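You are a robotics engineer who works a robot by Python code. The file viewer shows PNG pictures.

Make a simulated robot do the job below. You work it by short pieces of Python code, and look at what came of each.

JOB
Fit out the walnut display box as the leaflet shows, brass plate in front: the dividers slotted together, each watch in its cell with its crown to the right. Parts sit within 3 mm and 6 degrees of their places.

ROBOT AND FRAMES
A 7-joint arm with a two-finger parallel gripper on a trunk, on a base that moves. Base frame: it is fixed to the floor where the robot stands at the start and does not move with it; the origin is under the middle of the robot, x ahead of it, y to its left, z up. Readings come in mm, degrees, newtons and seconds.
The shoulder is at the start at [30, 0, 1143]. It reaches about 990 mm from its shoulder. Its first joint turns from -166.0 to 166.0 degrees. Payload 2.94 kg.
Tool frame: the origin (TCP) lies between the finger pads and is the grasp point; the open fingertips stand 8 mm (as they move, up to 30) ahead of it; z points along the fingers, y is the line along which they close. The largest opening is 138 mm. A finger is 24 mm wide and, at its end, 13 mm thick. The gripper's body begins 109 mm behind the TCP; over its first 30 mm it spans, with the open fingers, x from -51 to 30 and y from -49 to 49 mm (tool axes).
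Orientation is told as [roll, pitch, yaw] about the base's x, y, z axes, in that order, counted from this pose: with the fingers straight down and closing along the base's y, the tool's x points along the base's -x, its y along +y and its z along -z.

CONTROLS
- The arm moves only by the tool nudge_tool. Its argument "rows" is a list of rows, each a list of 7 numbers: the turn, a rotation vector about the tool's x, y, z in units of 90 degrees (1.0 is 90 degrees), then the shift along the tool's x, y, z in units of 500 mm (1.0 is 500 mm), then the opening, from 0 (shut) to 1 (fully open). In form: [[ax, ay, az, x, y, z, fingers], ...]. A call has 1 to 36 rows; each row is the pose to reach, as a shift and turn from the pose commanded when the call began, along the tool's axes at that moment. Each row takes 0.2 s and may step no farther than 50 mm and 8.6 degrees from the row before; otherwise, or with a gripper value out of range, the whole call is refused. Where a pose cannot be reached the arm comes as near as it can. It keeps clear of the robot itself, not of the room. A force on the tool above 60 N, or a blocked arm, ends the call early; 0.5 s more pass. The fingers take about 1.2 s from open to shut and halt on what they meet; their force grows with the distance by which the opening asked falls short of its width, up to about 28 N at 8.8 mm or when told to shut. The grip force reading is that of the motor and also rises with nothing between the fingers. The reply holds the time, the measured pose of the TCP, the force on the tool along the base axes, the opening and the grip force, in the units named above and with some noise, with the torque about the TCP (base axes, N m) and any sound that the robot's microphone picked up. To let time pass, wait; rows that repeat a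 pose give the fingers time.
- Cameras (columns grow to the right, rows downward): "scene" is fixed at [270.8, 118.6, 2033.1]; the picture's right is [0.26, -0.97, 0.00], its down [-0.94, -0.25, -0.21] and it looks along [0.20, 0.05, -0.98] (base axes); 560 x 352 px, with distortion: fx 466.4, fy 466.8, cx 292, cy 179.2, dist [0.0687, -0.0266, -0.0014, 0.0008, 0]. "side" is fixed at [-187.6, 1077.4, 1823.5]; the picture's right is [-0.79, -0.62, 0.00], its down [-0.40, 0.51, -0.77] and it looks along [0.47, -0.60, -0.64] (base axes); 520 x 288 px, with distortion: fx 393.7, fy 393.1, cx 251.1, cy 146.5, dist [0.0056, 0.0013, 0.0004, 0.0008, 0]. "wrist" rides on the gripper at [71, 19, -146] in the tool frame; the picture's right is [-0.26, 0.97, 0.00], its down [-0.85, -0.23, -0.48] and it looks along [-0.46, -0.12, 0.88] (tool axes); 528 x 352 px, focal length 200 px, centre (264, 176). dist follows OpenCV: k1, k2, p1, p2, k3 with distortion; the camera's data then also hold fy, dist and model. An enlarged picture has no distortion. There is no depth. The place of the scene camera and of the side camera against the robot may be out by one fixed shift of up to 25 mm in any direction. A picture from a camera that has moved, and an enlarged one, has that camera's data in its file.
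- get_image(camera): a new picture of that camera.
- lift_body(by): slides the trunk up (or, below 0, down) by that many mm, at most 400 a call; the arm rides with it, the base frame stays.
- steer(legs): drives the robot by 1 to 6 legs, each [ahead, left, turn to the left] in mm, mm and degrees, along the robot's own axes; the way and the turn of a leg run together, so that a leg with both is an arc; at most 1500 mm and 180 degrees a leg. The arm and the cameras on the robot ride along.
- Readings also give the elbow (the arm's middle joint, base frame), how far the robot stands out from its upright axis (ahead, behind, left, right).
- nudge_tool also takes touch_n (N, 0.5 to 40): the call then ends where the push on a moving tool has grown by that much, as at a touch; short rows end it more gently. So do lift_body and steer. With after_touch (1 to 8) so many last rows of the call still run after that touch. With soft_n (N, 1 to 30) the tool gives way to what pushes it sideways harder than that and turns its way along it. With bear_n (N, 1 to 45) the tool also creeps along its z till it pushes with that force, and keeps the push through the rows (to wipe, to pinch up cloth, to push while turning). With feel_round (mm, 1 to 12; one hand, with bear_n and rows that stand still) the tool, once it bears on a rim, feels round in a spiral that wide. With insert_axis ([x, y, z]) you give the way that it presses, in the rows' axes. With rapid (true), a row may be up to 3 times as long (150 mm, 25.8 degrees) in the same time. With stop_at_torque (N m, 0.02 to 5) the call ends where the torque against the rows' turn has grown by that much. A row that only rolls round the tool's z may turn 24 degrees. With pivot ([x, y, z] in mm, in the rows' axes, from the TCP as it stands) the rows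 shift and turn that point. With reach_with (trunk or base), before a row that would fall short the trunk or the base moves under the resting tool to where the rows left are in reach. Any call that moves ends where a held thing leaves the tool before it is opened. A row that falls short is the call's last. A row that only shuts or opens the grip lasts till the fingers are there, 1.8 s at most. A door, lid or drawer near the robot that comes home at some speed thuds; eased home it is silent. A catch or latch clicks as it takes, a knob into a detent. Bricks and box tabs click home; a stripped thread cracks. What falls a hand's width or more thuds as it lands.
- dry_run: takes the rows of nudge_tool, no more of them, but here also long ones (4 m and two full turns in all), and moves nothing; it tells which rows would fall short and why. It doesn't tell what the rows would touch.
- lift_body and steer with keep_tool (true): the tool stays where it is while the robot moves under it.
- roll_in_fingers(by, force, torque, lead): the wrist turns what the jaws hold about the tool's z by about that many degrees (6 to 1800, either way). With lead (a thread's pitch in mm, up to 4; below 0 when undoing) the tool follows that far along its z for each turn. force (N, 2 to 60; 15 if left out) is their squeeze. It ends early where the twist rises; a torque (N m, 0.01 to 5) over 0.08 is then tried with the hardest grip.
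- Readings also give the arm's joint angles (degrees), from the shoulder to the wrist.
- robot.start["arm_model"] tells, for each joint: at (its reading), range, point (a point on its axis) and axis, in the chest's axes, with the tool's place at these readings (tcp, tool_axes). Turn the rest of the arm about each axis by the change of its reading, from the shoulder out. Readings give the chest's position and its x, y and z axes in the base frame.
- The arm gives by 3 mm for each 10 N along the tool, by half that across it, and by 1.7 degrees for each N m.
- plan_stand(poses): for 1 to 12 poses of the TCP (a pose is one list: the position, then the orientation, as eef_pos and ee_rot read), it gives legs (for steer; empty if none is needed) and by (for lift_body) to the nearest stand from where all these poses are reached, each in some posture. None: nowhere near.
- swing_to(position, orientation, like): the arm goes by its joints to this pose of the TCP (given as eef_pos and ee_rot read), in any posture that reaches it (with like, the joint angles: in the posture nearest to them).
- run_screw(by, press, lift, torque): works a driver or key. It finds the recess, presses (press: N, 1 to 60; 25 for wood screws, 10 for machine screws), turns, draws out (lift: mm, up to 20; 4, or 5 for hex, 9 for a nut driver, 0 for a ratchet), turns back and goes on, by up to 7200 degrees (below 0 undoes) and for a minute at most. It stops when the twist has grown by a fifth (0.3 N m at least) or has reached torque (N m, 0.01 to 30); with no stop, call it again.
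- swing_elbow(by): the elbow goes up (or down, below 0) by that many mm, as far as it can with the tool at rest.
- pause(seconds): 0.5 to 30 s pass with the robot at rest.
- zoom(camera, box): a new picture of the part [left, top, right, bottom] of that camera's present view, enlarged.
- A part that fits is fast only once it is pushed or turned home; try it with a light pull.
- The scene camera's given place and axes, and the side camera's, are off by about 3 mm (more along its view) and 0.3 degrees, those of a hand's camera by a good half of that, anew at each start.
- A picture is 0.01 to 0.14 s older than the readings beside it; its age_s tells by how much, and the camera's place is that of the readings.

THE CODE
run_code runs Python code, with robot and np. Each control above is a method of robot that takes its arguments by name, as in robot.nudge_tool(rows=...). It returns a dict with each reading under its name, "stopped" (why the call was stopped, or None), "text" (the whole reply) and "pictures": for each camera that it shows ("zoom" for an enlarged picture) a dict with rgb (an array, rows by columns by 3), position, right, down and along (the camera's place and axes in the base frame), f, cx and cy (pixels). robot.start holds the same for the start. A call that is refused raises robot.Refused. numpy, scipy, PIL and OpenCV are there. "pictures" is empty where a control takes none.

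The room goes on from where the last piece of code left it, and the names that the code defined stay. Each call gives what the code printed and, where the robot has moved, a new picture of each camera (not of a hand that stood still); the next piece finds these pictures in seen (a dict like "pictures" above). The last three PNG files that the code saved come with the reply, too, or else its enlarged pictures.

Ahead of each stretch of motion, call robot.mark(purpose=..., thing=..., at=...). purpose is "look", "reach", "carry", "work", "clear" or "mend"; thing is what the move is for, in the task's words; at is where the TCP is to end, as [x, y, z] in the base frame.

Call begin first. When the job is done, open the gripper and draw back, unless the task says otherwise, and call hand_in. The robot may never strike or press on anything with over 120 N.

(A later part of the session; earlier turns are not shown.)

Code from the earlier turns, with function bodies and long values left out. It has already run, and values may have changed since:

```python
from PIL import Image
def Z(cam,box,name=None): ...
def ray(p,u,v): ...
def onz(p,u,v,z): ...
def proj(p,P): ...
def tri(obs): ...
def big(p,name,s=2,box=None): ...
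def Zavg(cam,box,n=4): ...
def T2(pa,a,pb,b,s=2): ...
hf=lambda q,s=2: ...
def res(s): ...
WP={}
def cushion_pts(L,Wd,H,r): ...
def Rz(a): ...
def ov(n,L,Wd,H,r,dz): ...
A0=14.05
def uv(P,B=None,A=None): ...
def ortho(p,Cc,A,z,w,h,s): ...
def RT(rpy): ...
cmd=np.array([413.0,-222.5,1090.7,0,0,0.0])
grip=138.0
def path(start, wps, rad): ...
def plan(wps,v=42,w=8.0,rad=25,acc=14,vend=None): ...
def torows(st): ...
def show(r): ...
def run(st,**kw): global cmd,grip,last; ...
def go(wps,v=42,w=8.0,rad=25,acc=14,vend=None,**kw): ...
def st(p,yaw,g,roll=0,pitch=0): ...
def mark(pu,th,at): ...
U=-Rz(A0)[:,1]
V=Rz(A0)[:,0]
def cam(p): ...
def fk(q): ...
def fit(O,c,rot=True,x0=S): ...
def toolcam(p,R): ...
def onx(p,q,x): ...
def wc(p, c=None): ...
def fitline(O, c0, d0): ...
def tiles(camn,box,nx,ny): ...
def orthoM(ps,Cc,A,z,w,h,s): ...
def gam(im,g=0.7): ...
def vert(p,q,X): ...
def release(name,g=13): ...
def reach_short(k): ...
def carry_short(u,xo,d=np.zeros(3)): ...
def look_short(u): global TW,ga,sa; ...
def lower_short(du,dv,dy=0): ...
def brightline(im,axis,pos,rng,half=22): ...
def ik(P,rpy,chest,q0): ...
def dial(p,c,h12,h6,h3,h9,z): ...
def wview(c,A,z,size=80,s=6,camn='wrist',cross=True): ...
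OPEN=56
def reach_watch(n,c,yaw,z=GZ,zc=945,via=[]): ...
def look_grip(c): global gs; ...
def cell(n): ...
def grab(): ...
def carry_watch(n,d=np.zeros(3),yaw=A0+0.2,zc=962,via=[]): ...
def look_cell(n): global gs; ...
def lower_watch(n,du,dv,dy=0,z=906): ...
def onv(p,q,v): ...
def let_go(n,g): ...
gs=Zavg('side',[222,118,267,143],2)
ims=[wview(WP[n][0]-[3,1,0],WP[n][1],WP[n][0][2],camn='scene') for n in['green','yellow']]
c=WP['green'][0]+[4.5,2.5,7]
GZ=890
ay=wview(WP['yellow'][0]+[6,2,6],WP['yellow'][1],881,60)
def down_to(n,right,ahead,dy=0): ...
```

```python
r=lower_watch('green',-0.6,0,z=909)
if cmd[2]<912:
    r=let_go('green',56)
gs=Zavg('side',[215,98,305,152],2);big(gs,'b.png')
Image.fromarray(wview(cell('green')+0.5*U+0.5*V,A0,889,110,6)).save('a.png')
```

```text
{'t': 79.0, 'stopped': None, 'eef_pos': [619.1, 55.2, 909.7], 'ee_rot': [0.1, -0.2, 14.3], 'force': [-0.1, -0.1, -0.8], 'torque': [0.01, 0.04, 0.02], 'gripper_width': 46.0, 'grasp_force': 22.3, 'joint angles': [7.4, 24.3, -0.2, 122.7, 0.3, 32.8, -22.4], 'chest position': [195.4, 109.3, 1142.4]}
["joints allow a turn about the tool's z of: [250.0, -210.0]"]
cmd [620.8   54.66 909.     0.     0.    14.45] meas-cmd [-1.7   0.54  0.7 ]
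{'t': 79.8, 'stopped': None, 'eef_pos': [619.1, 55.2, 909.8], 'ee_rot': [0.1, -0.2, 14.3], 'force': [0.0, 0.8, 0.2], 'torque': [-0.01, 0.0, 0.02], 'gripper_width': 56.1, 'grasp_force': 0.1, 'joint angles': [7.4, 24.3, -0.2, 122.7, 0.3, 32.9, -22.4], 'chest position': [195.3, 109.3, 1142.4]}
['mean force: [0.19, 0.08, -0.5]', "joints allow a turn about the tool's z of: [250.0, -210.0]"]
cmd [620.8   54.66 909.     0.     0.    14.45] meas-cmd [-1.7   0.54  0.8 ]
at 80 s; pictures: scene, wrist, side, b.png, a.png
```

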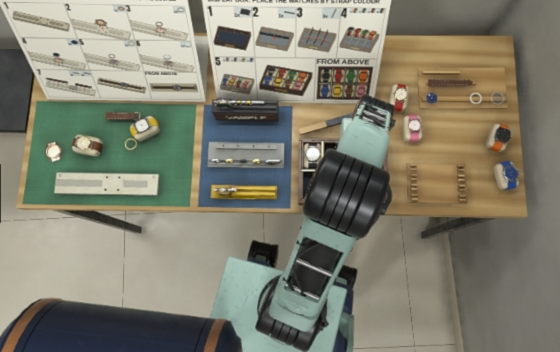

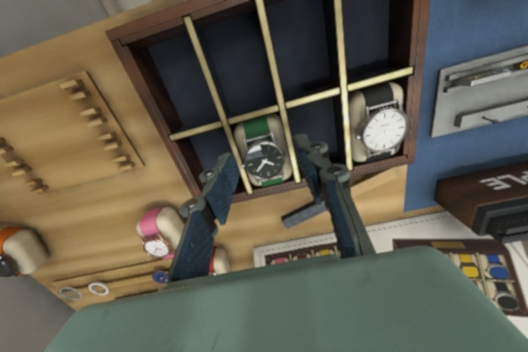

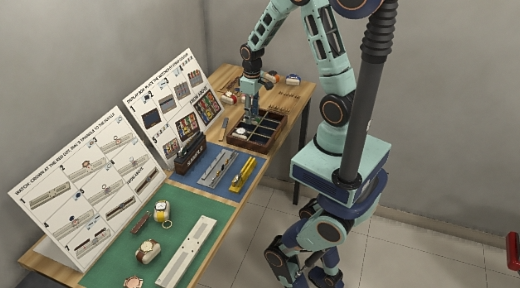

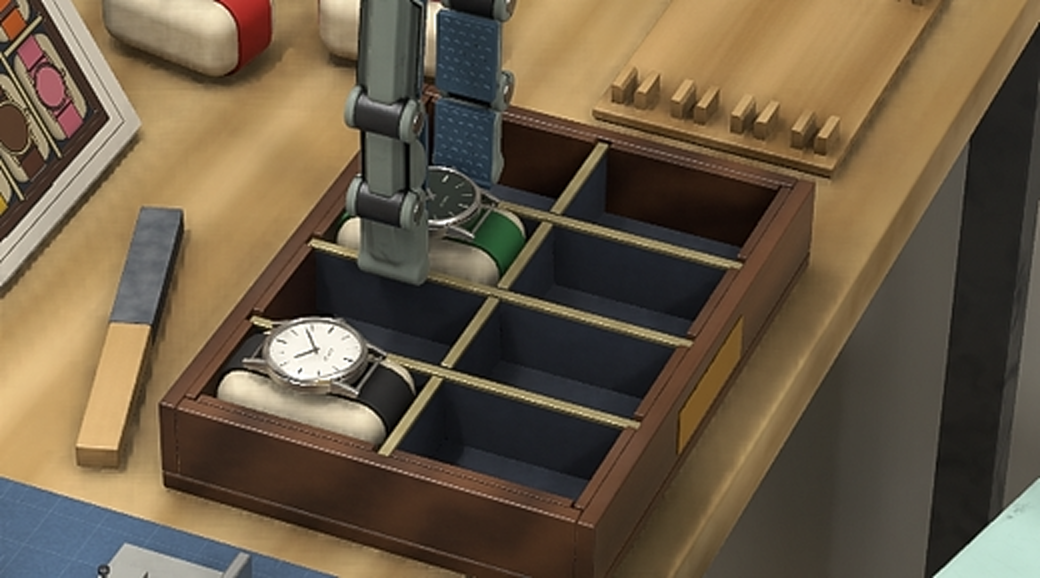

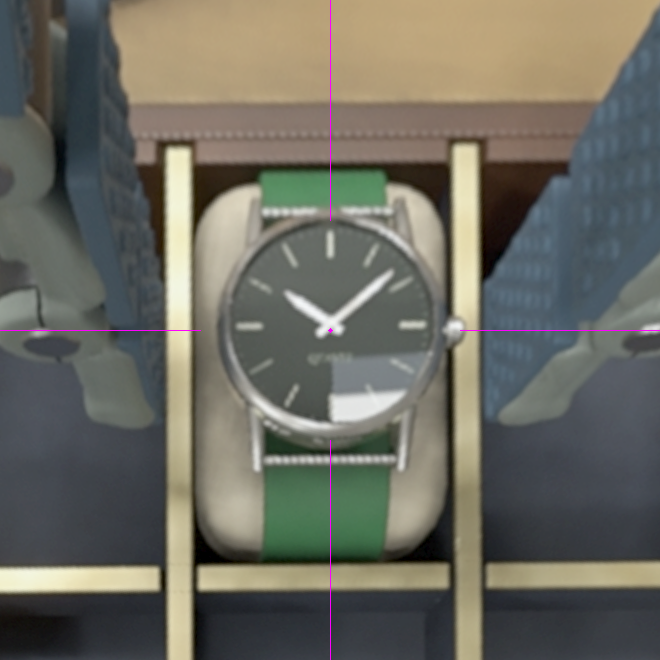

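```python
def foot(n,yaw,g):
    P=[];c=WP[n][0]
    for s in(-1,1):
        for x in np.linspace(-13,13,14):
            for y in np.linspace(g/2,g/2+15,8): P.append(c+Rz(yaw)@[x,s*y,0])
    return np.array(P)
def gap(P,m):
    q=np.abs((P-WP[m][0])@Rz(WP[m][1]))[:,:2]-[35-11,23-11];return (np.linalg.norm(np.maximum(q,0),axis=1)-11).min()
print(gap(foot('red',95.05,79),'pink'),gap(foot('orange',-96.2,79),'blue'))
ims=[wview(WP[n][0]+[3,1,0],WP[n][1],WP[n][0][2],60,camn='side') for n in['red','pink','orange']]
ims2=[wview(WP[n][0]-[3,1,0],WP[n][1],WP[n][0][2],60,camn='scene') for n in['red','pink','orange']]
Image.fromarray(np.vstack([np.hstack(ims),np.hstack(ims2)])).save('c.png')
```

```text
7.432699014228007 13.172114795054668
at 80 s; pictures: c.png
```

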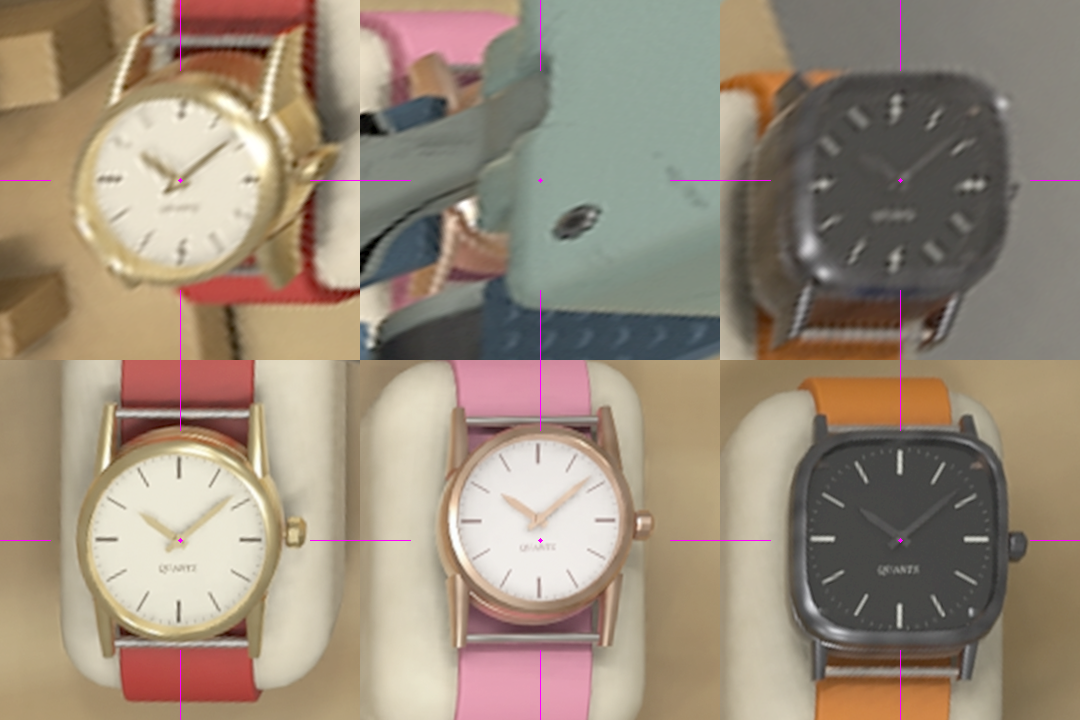

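```python
WP['pink']=(WP['pink'][0]+[2.9,0.7,0],WP['pink'][1])
def reach_watch(n,c,yaw,z,zc=950):
    mark('reach',n+' watch',[c[0],c[1],GZ]);p0=cmd.copy()
    w=[st([*p0[:2],p0[2]+14],p0[5],grip),st([*p0[:2],zc],p0[5],grip),st([*c[:2],zc],yaw,OPEN),st([*c[:2],z],yaw,OPEN)]
    return go(w,rad=[0,22,min(25,zc-z)],acc=10,vend=4.5)
OPEN=79;GZ=889;HOLD=61
c=WP['red'][0]+[5.5,7.6,6]
r=reach_watch('red',c,95.05,GZ);look_grip(c)
```

```text
{'t': 83.8, 'stopped': None, 'eef_pos': [812.6, -24.4, 889.4], 'ee_rot': [-0.1, 0.2, 94.8], 'force': [0.7, -1.1, -0.2], 'torque': [0.02, -0.02, -0.02], 'gripper_width': 78.9, 'grasp_force': 0.0, 'joint angles': [21.9, 51.8, 15.6, 75.9, -15.4, 54.0, -98.1], 'chest position': [195.3, 109.3, 1142.4]}
["joints allow a turn about the tool's z of: [310.0, -90.0]"]
cmd [813.57 -24.2  889.     0.     0.    95.05] meas-cmd [-0.97 -0.2   0.4 ]
at 84 s; pictures: scene, wrist, side, a.png, b.png
```

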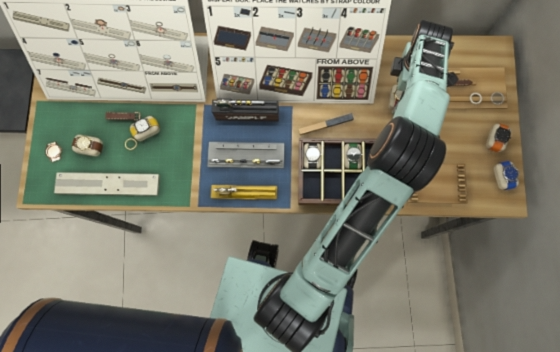

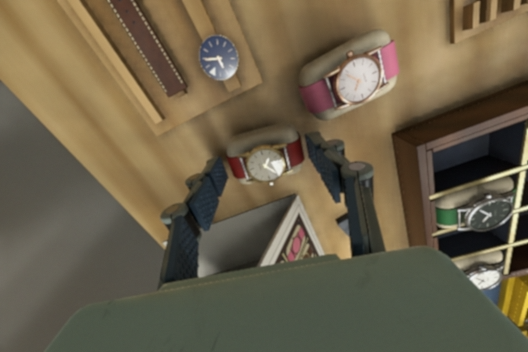

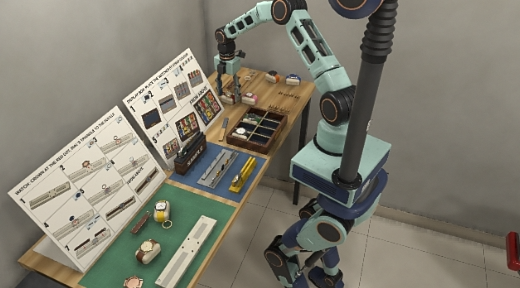

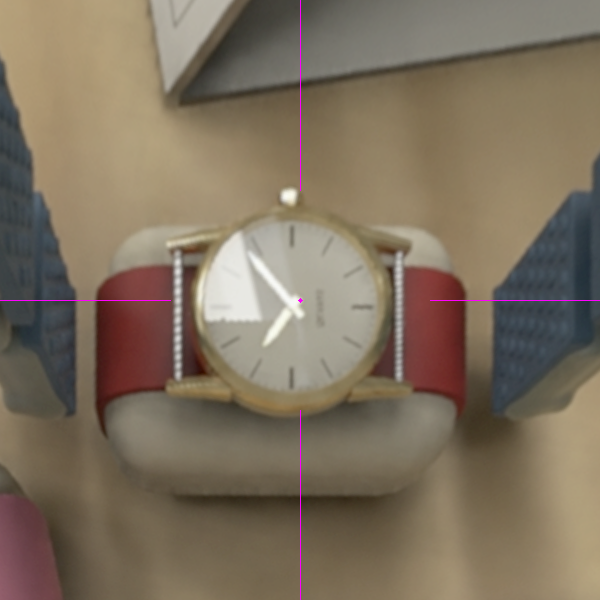

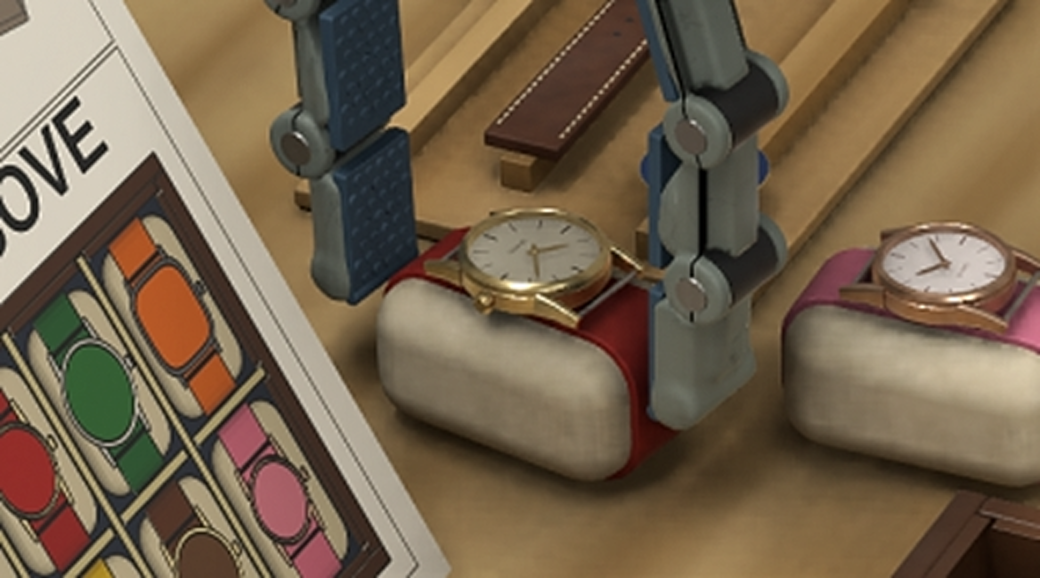

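```python
def grab(right=0,ahead=0,dz=0):
    rows=[]
    t=cmd.copy();t[:3]+=Rz(cmd[5])@[ahead,-right,dz]
    if right or ahead or dz: rows=[np.r_[t,grip]]
    r=run(rows+[np.r_[t,HOLD]]);assert HOLD+3<r['gripper_width']<HOLD+12 and r['grasp_force']>8;return r
grab(-1.0,0,-1.5);GZ=887.5
t=cell('red')+0.8*U;p0=cmd.copy()
w=[st([*p0[:2],p0[2]+45],p0[5],HOLD),st([*p0[:2],968],p0[5],HOLD),st([*t[:2],968],A0+0.4-90,HOLD),st([*t[:2],942],A0+0.4-90,HOLD)]
s_=plan(w,rad=[0,24,20],acc=8,vend=6);print(len(s_))
print(robot.dry_run(rows=torows(s_))['text'])
mark('carry','red watch',[t[0],t[1],909])
r=run(s_);look_cell('red')
```

```text
{'t': 84.7, 'stopped': None, 'eef_pos': [811.3, -23.4, 888.9], 'ee_rot': [-0.1, 0.2, 94.8], 'force': [-0.8, 0.7, 0.3], 'torque': [0.0, -0.01, -0.03], 'gripper_width': 70.0, 'grasp_force': 23.4, 'joint angles': [21.9, 51.8, 15.6, 76.2, -15.4, 53.7, -98.0], 'chest position': [195.2, 109.3, 1142.4]}
["joints allow a turn about the tool's z of: [310.0, -90.0]"]
cmd [812.58 -24.29 887.5    0.     0.    95.05] meas-cmd [-1.28  0.89  1.4 ]
29
every row is in reach
{'t': 90.9, 'stopped': None, 'eef_pos': [606.0, 105.4, 941.9], 'ee_rot': [0.1, -0.2, -75.4], 'force': [-0.4, 0.3, -1.0], 'torque': [0.01, 0.0, 0.01], 'gripper_width': 70.0, 'grasp_force': 23.1, 'joint angles': [-15.0, 18.9, -17.1, 125.3, 8.9, 36.9, 66.8], 'chest position': [195.3, 109.2, 1142.4]}
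["joints allow a turn about the tool's z of: [150.0, -300.0]"]
cmd [607.76 105.51 942.     0.     0.   -75.55] meas-cmd [-1.76 -0.11 -0.1 ]
at 91 s; pictures: scene, wrist, side, a.png, b.png
```

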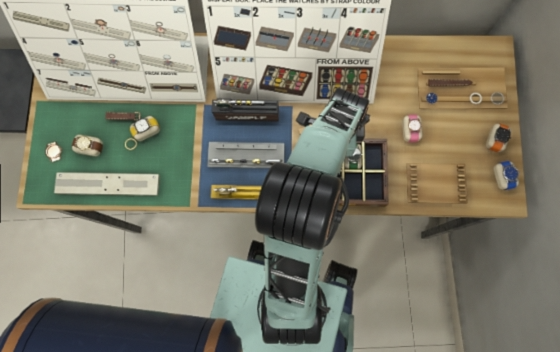

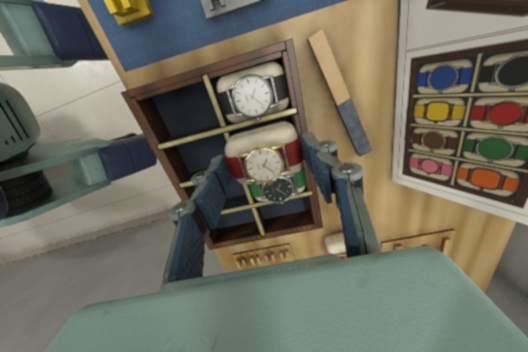

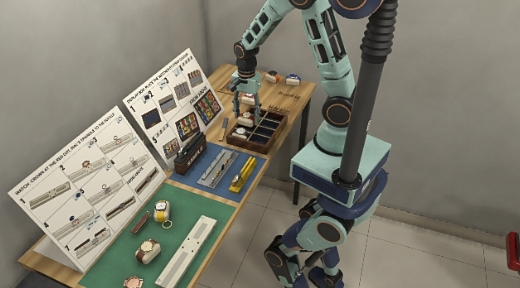

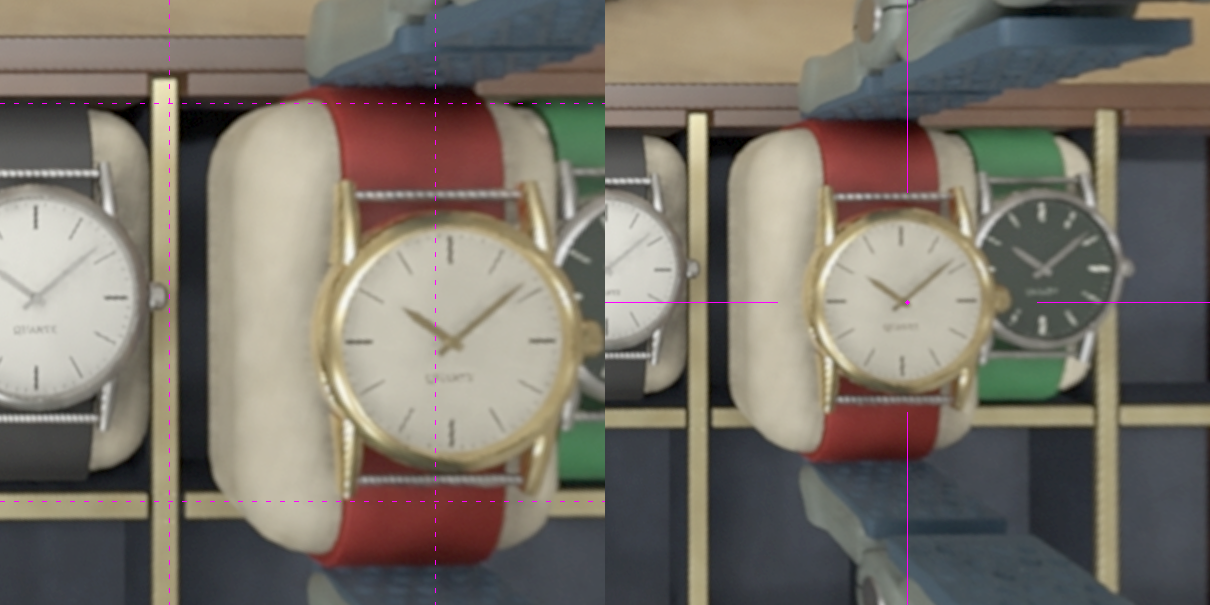

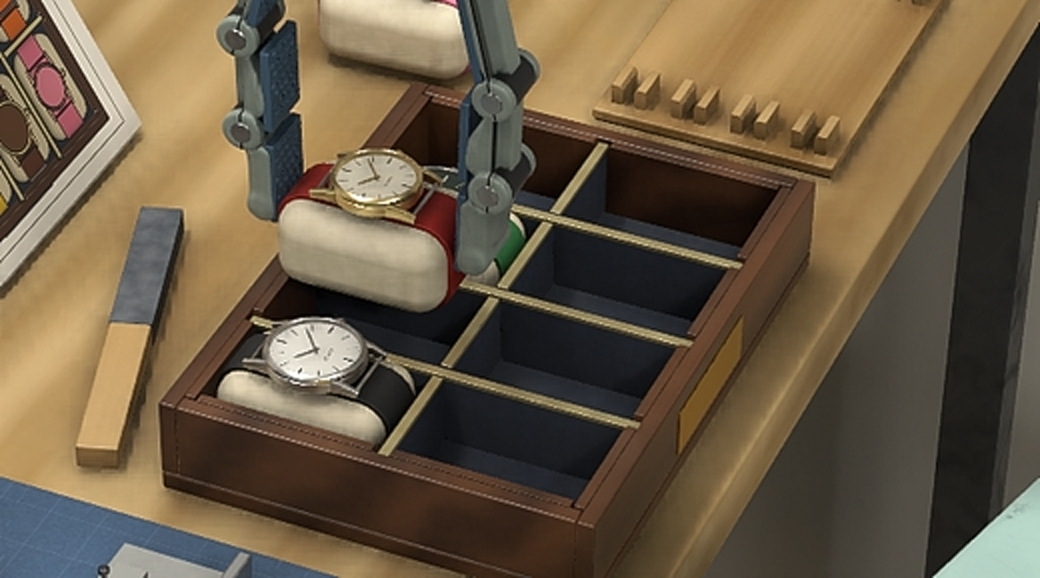

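```python
def place(n,du,dv,dy=0,z=910,g=None):
    r=lower_watch(n,du,dv,dy,z=z)
    if cmd[2]<z+3: r=let_go(n,g or OPEN)
    gs=Zavg('side',[215,98,305,152],2);big(gs,'b.png')
    Image.fromarray(wview(cell(n)+0.8*U+0.5*V,A0,889,110,6)).save('a.png')
place('red',1.6,1.3)
```

```text
{'t': 92.8, 'stopped': None, 'eef_pos': [607.7, 104.4, 911.1], 'ee_rot': [0.1, -0.2, -75.4], 'force': [-1.9, -0.1, -0.7], 'torque': [0.01, -0.01, -0.05], 'gripper_width': 70.0, 'grasp_force': 23.8, 'joint angles': [-13.4, 23.3, -15.7, 125.7, 11.3, 32.2, 64.5], 'chest position': [195.2, 109.2, 1142.4]}
["joints allow a turn about the tool's z of: [150.0, -300.0]"]
cmd [609.41 104.28 910.     0.     0.   -75.55] meas-cmd [-1.71  0.12  1.1 ]
{'t': 93.4, 'stopped': None, 'eef_pos': [608.5, 103.2, 910.3], 'ee_rot': [0.1, -0.2, -75.4], 'force': [0.1, 0.2, 0.3], 'torque': [0.01, 0.02, 0.01], 'gripper_width': 79.0, 'grasp_force': 0.1, 'joint angles': [-13.3, 23.4, -15.7, 125.6, 11.4, 32.1, 64.5], 'chest position': [195.3, 109.3, 1142.4]}
['mean force: [-0.35, -0.75, -0.32]', "joints allow a turn about the tool's z of: [150.0, -300.0]"]
cmd [609.41 104.28 910.     0.     0.   -75.55] meas-cmd [-0.91 -1.08  0.3 ]
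at 93 s; pictures: scene, wrist, side, b.png, a.png
```

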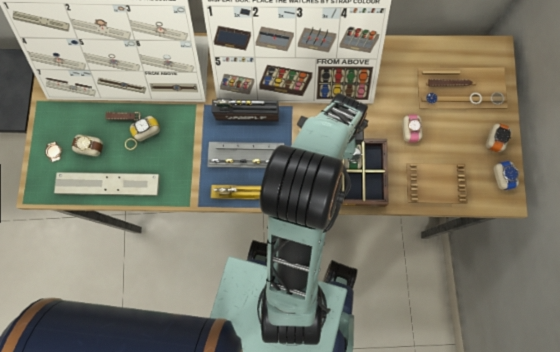

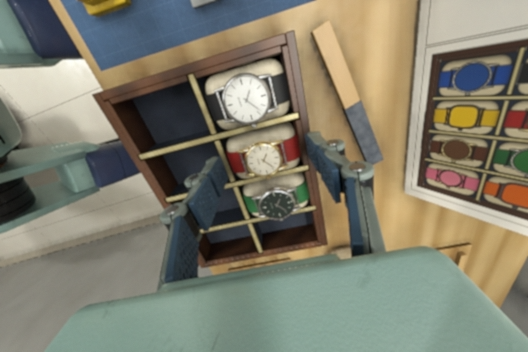

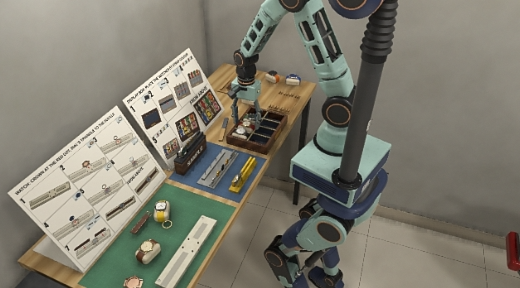

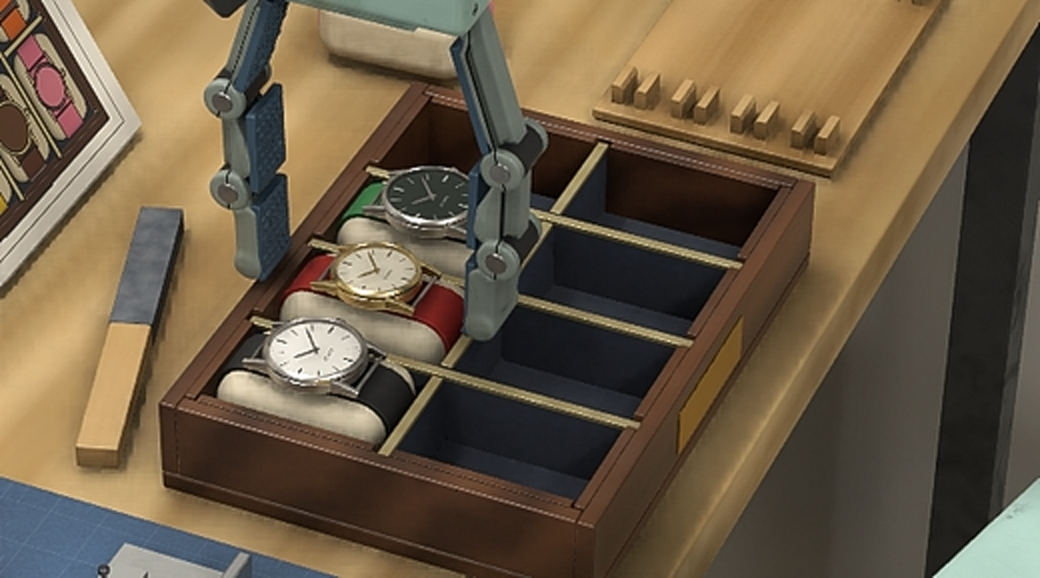

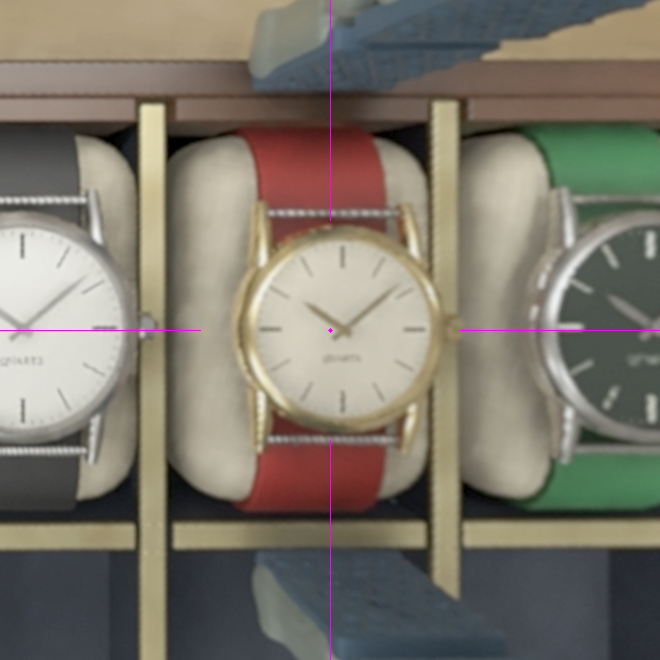

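```python
GZ=888
c=WP['orange'][0]+[6,9,6]
r=reach_watch('orange',c,WP['orange'][1]-90,GZ);look_grip(c)
```

```text
{'t': 97.4, 'stopped': None, 'eef_pos': [769.4, -297.0, 888.4], 'ee_rot': [-0.1, -0.3, -96.1], 'force': [0.5, 0.7, 0.1], 'torque': [-0.01, -0.02, -0.01], 'gripper_width': 79.0, 'grasp_force': 0.1, 'joint angles': [28.4, 66.9, -20.7, 46.4, 20.1, 69.2, 51.7], 'chest position': [195.3, 109.2, 1142.4]}
["joints allow a turn about the tool's z of: [130.0, -240.0]"]
cmd [ 770.95 -295.49  888.      0.      0.    -96.16] meas-cmd [-1.55 -1.51  0.4 ]
at 97 s; pictures: scene, wrist, side, a.png, b.png
```

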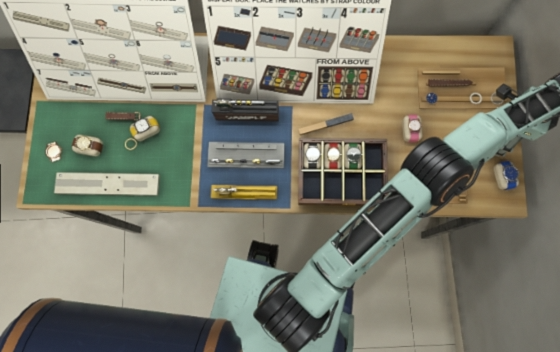

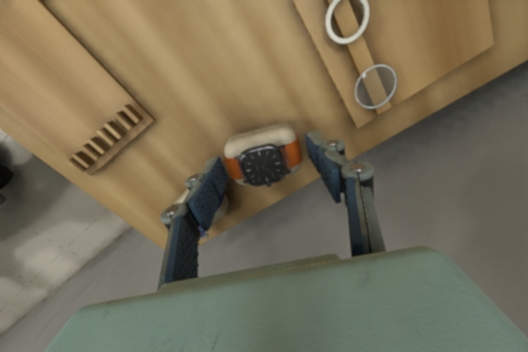

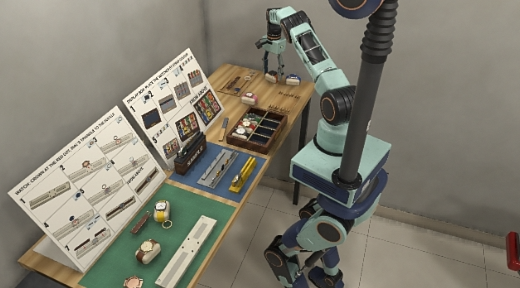

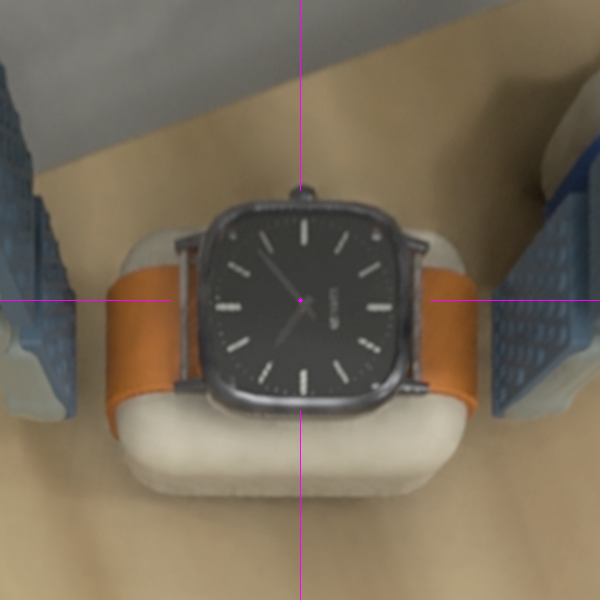

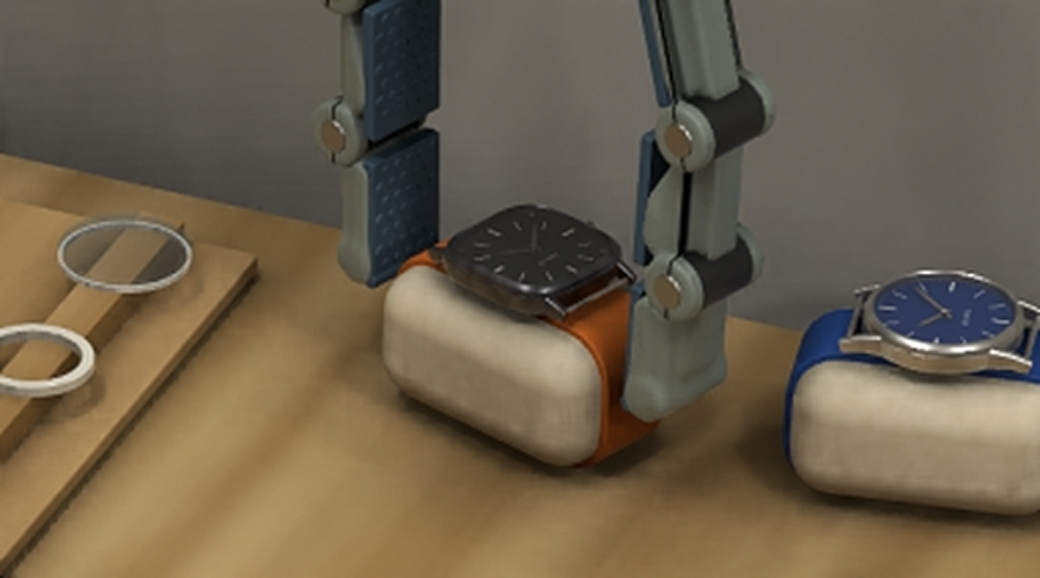

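```python
def carry_watch(n,d,yaw,zc=968,zh=942,via=[]):
    t=cell(n)+d;p0=cmd.copy();mark('carry',n+' watch',[t[0],t[1],910])
    return go([st([*p0[:2],p0[2]+40],p0[5],HOLD),st([*p0[:2],zc],p0[5],HOLD)]+via+[st([*t[:2],zc],yaw,HOLD),st([*t[:2],zh],yaw,HOLD)],rad=[0,24]+[60]*len(via)+[20],acc=8,vend=6)
grab(1.2,0,-0.5)
r=carry_watch('orange',1.8*U+1.3*V,A0+0.4-90);look_cell('orange')
```

```text
{'t': 98.3, 'stopped': None, 'eef_pos': [768.7, -297.6, 889.4], 'ee_rot': [0.0, -0.4, -96.1], 'force': [0.7, -0.4, 0.8], 'torque': [-0.01, -0.04, 0.01], 'gripper_width': 70.0, 'grasp_force': 22.4, 'joint angles': [28.3, 66.5, -20.7, 47.2, 20.1, 68.8, 51.5], 'chest position': [195.3, 109.3, 1142.4]}
["joints allow a turn about the tool's z of: [130.0, -240.0]"]
cmd [ 769.75 -295.36  887.5     0.      0.    -96.16] meas-cmd [-1.05 -2.24  1.9 ]
{'t': 101.7, 'stopped': None, 'eef_pos': [633.9, 3.5, 941.2], 'ee_rot': [0.1, 0.2, -75.7], 'force': [-0.6, 0.6, -0.6], 'torque': [-0.02, 0.01, -0.01], 'gripper_width': 70.0, 'grasp_force': 22.4, 'joint angles': [-0.6, 24.1, -17.7, 117.1, 11.3, 40.4, 51.1], 'chest position': [195.5, 109.2, 1142.4]}
["joints allow a turn about the tool's z of: [160.0, -290.0]"]
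cmd [634.72   3.15 942.     0.     0.   -75.55] meas-cmd [-0.82  0.35 -0.8 ]
at 102 s; pictures: scene, wrist, side, a.png, b.png
```

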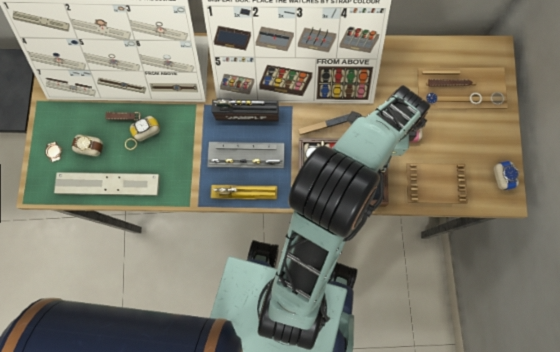

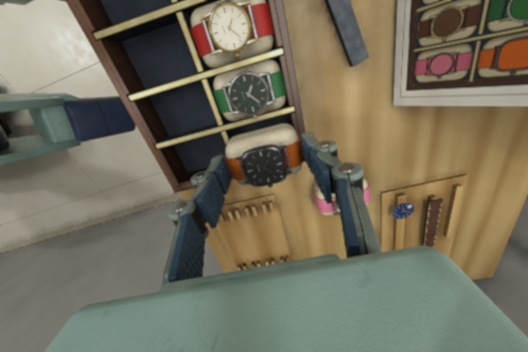

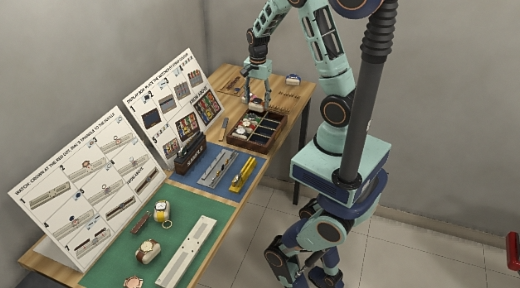

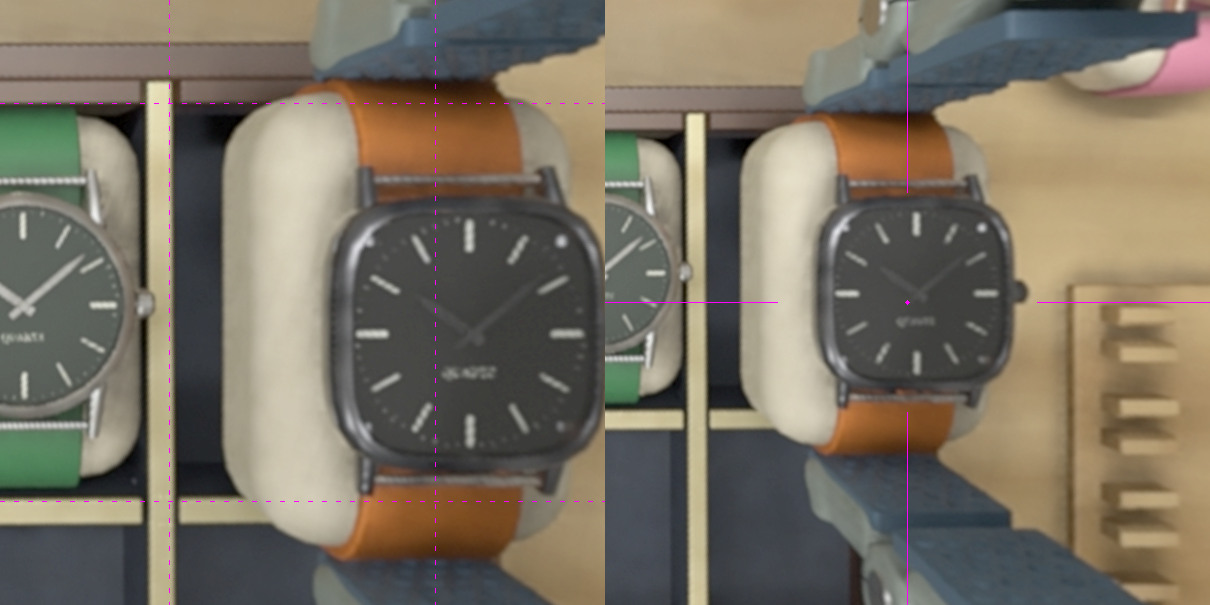

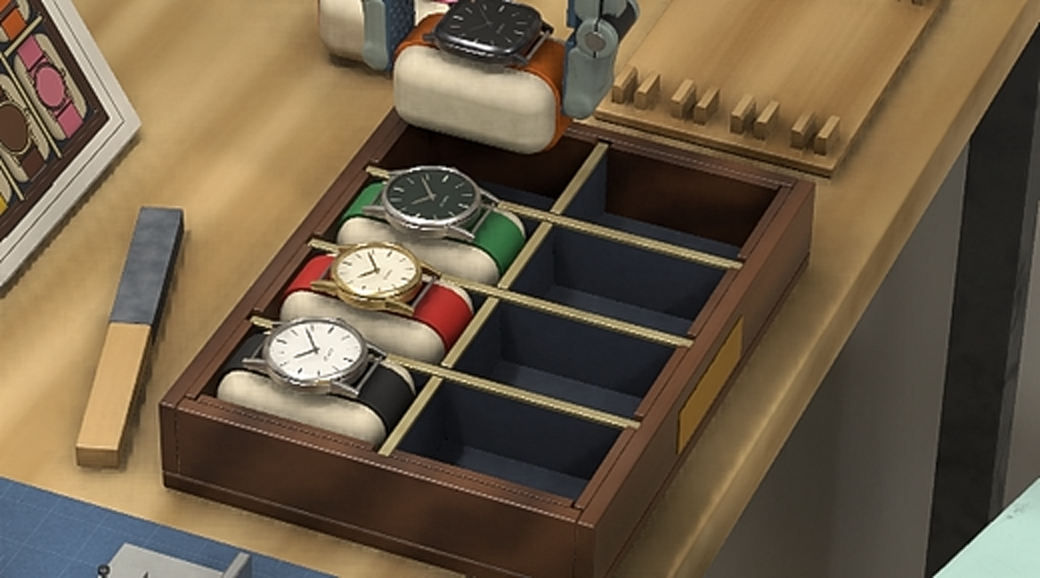

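```python
place('orange',-2.2,-1.2)
ims2=[wview(WP[n][0]-[3,1,0],WP[n][1],WP[n][0][2],60,camn='scene') for n in['blue','yellow','brown']]+[wview(WP['pink'][0]+[5.5,8,0],WP['pink'][1],882,60)]
Image.fromarray(np.hstack(ims2)).save('c.png')
```

```text
{'t': 103.8, 'stopped': None, 'eef_pos': [631.6, 4.4, 910.1], 'ee_rot': [0.0, -0.3, -75.6], 'force': [0.0, -0.4, -1.3], 'torque': [0.0, 0.03, -0.02], 'gripper_width': 70.0, 'grasp_force': 22.7, 'joint angles': [-0.2, 27.5, -16.6, 118.5, 12.7, 35.5, 50.3], 'chest position': [195.4, 109.3, 1142.4]}
["joints allow a turn about the tool's z of: [160.0, -290.0]"]
cmd [633.02   4.99 910.     0.     0.   -75.55] meas-cmd [-1.42 -0.59  0.1 ]
{'t': 104.4, 'stopped': None, 'eef_pos': [631.5, 4.4, 910.5], 'ee_rot': [0.1, -0.3, -75.6], 'force': [-0.5, -0.2, 0.3], 'torque': [-0.06, -0.01, 0.0], 'gripper_width': 79.2, 'grasp_force': 0.0, 'joint angles': [-0.2, 27.4, -16.6, 118.5, 12.7, 35.5, 50.3], 'chest position': [195.3, 109.3, 1142.4]}
['mean force: [-0.25, -0.38, -0.5]', "joints allow a turn about the tool's z of: [160.0, -290.0]"]
cmd [633.02   4.99 910.     0.     0.   -75.55] meas-cmd [-1.52 -0.59  0.5 ]
at 104 s; pictures: scene, wrist, side, b.png, a.png, c.png
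```

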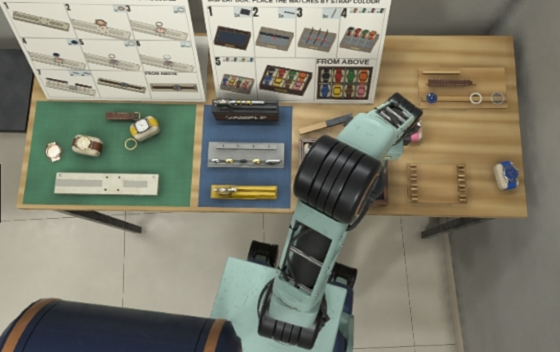

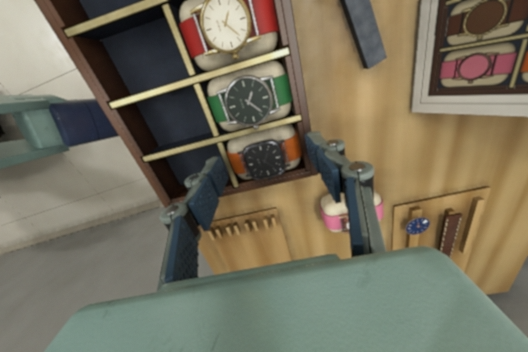

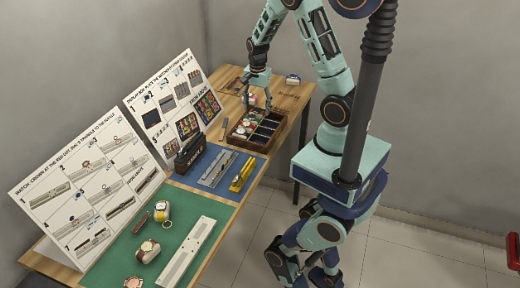

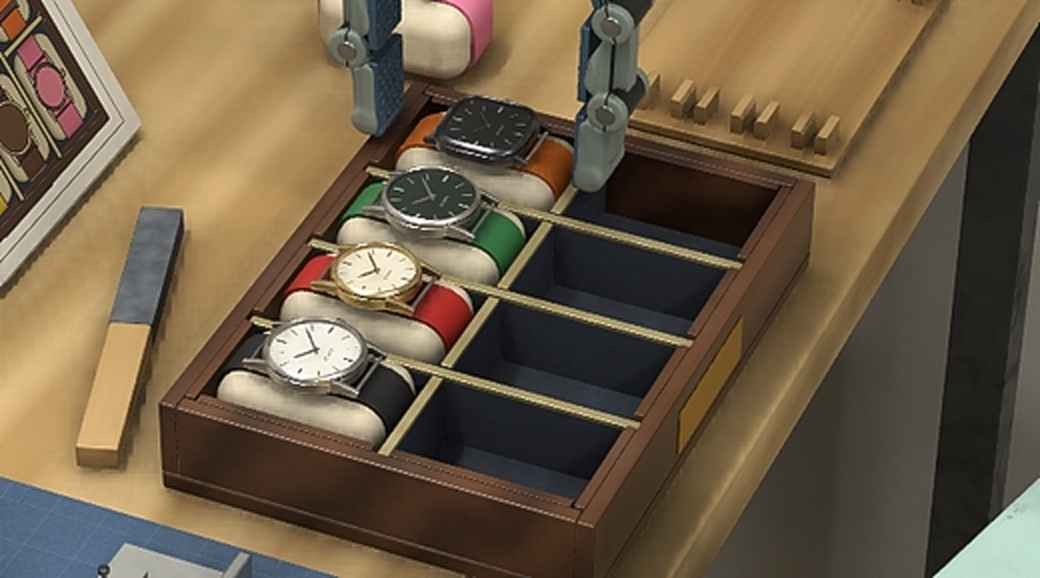

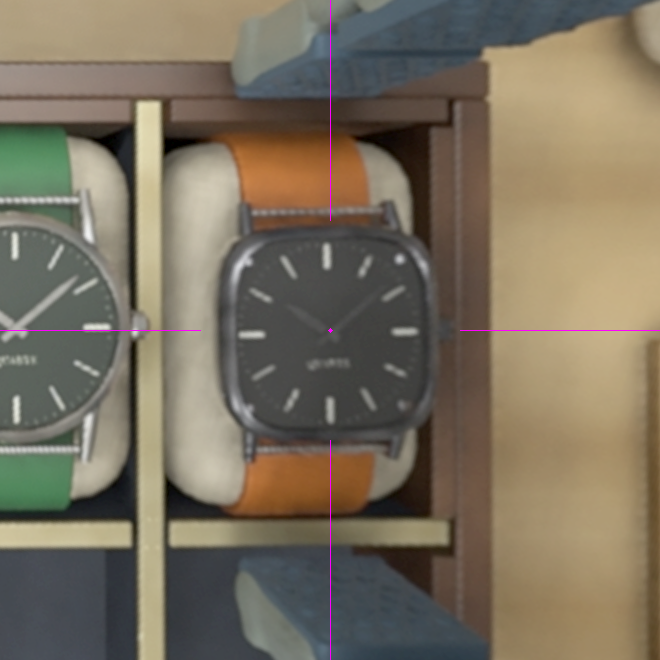

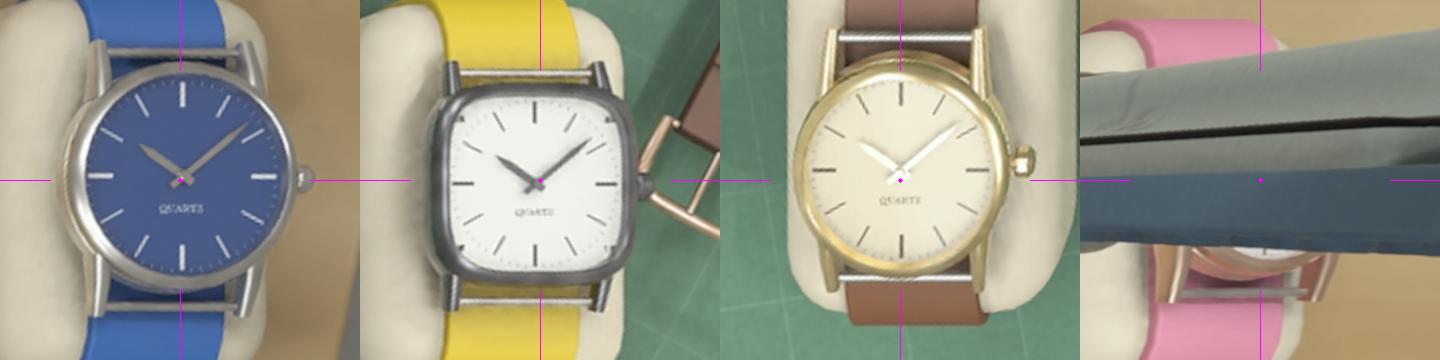

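```python
OPEN=56;HOLD=37;GZ=889
c=WP['pink'][0]+[5.4,8.3,6]
r=reach_watch('pink',c,WP['pink'][1],GZ);look_grip(c)
```

```text
{'t': 108.5, 'stopped': None, 'eef_pos': [736.9, -77.7, 890.2], 'ee_rot': [-0.3, 0.0, 16.4], 'force': [-1.0, -0.1, -0.3], 'torque': [-0.04, 0.02, -0.03], 'gripper_width': 56.2, 'grasp_force': 0.0, 'joint angles': [21.4, 43.0, 2.6, 91.5, -2.9, 45.4, -34.2], 'chest position': [195.4, 109.3, 1142.4]}
["joints allow a turn about the tool's z of: [250.0, -170.0]"]
cmd [738.85 -76.65 889.     0.     0.    16.43] meas-cmd [-1.95 -1.05  1.2 ]
at 109 s; pictures: scene, wrist, side, a.png, b.png
```

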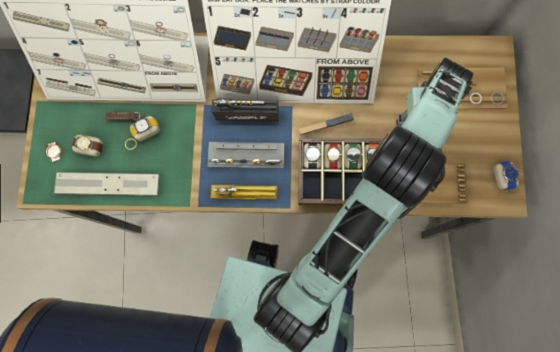

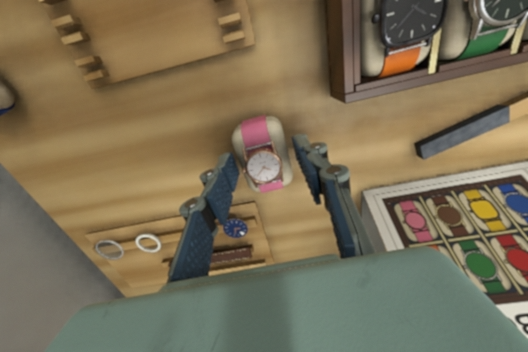

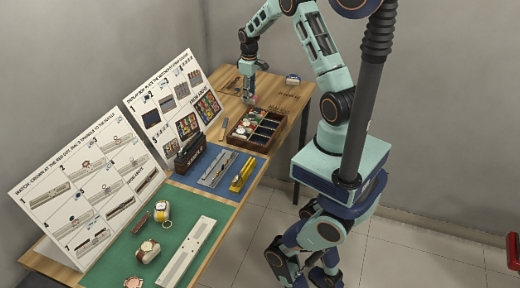

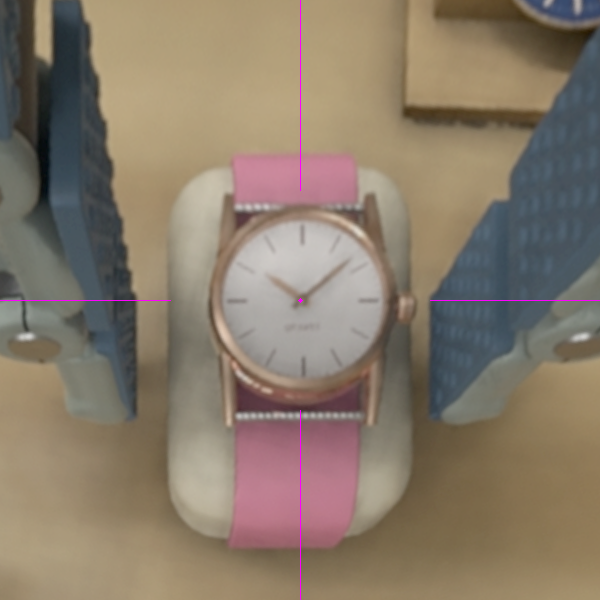

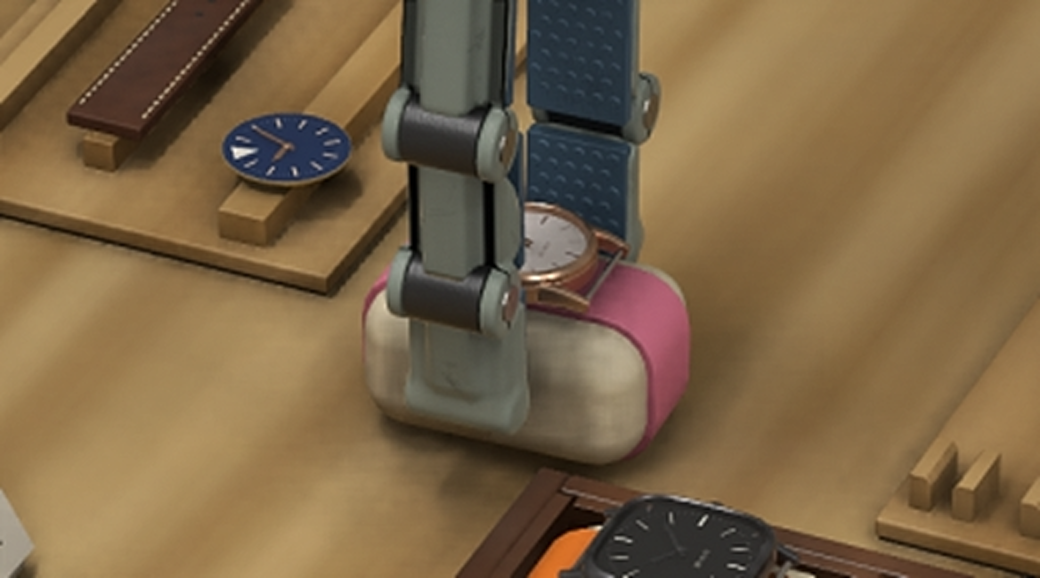

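```python
grab()
r=carry_watch('pink',0.4*U-0.5*V,A0+0.4);look_cell('pink')
```

```text
{'t': 109.3, 'stopped': None, 'eef_pos': [736.9, -77.8, 890.6], 'ee_rot': [-0.3, 0.0, 16.4], 'force': [0.0, 0.1, -0.9], 'torque': [0.01, 0.01, 0.04], 'gripper_width': 45.9, 'grasp_force': 22.8, 'joint angles': [21.4, 43.0, 2.6, 91.5, -2.9, 45.4, -34.2], 'chest position': [195.3, 109.3, 1142.4]}
['mean force: [-0.12, -0.04, 0.4]', "joints allow a turn about the tool's z of: [250.0, -170.0]"]
cmd [738.85 -76.65 889.     0.     0.    16.43] meas-cmd [-1.95 -1.15  1.6 ]
{'t': 112.1, 'stopped': None, 'eef_pos': [557.3, -14.0, 943.6], 'ee_rot': [-0.3, 0.1, 14.5], 'force': [0.5, -0.5, -0.4], 'torque': [0.02, 0.01, 0.01], 'gripper_width': 45.9, 'grasp_force': 22.9, 'joint angles': [22.3, 14.9, 2.7, 130.1, -1.7, 34.9, -33.1], 'chest position': [195.4, 109.2, 1142.4]}
["joints allow a turn about the tool's z of: [270.0, -200.0]"]
cmd [558.52 -14.48 942.     0.     0.    14.45] meas-cmd [-1.22  0.48  1.6 ]
at 112 s; pictures: scene, wrist, side, a.png, b.png
```

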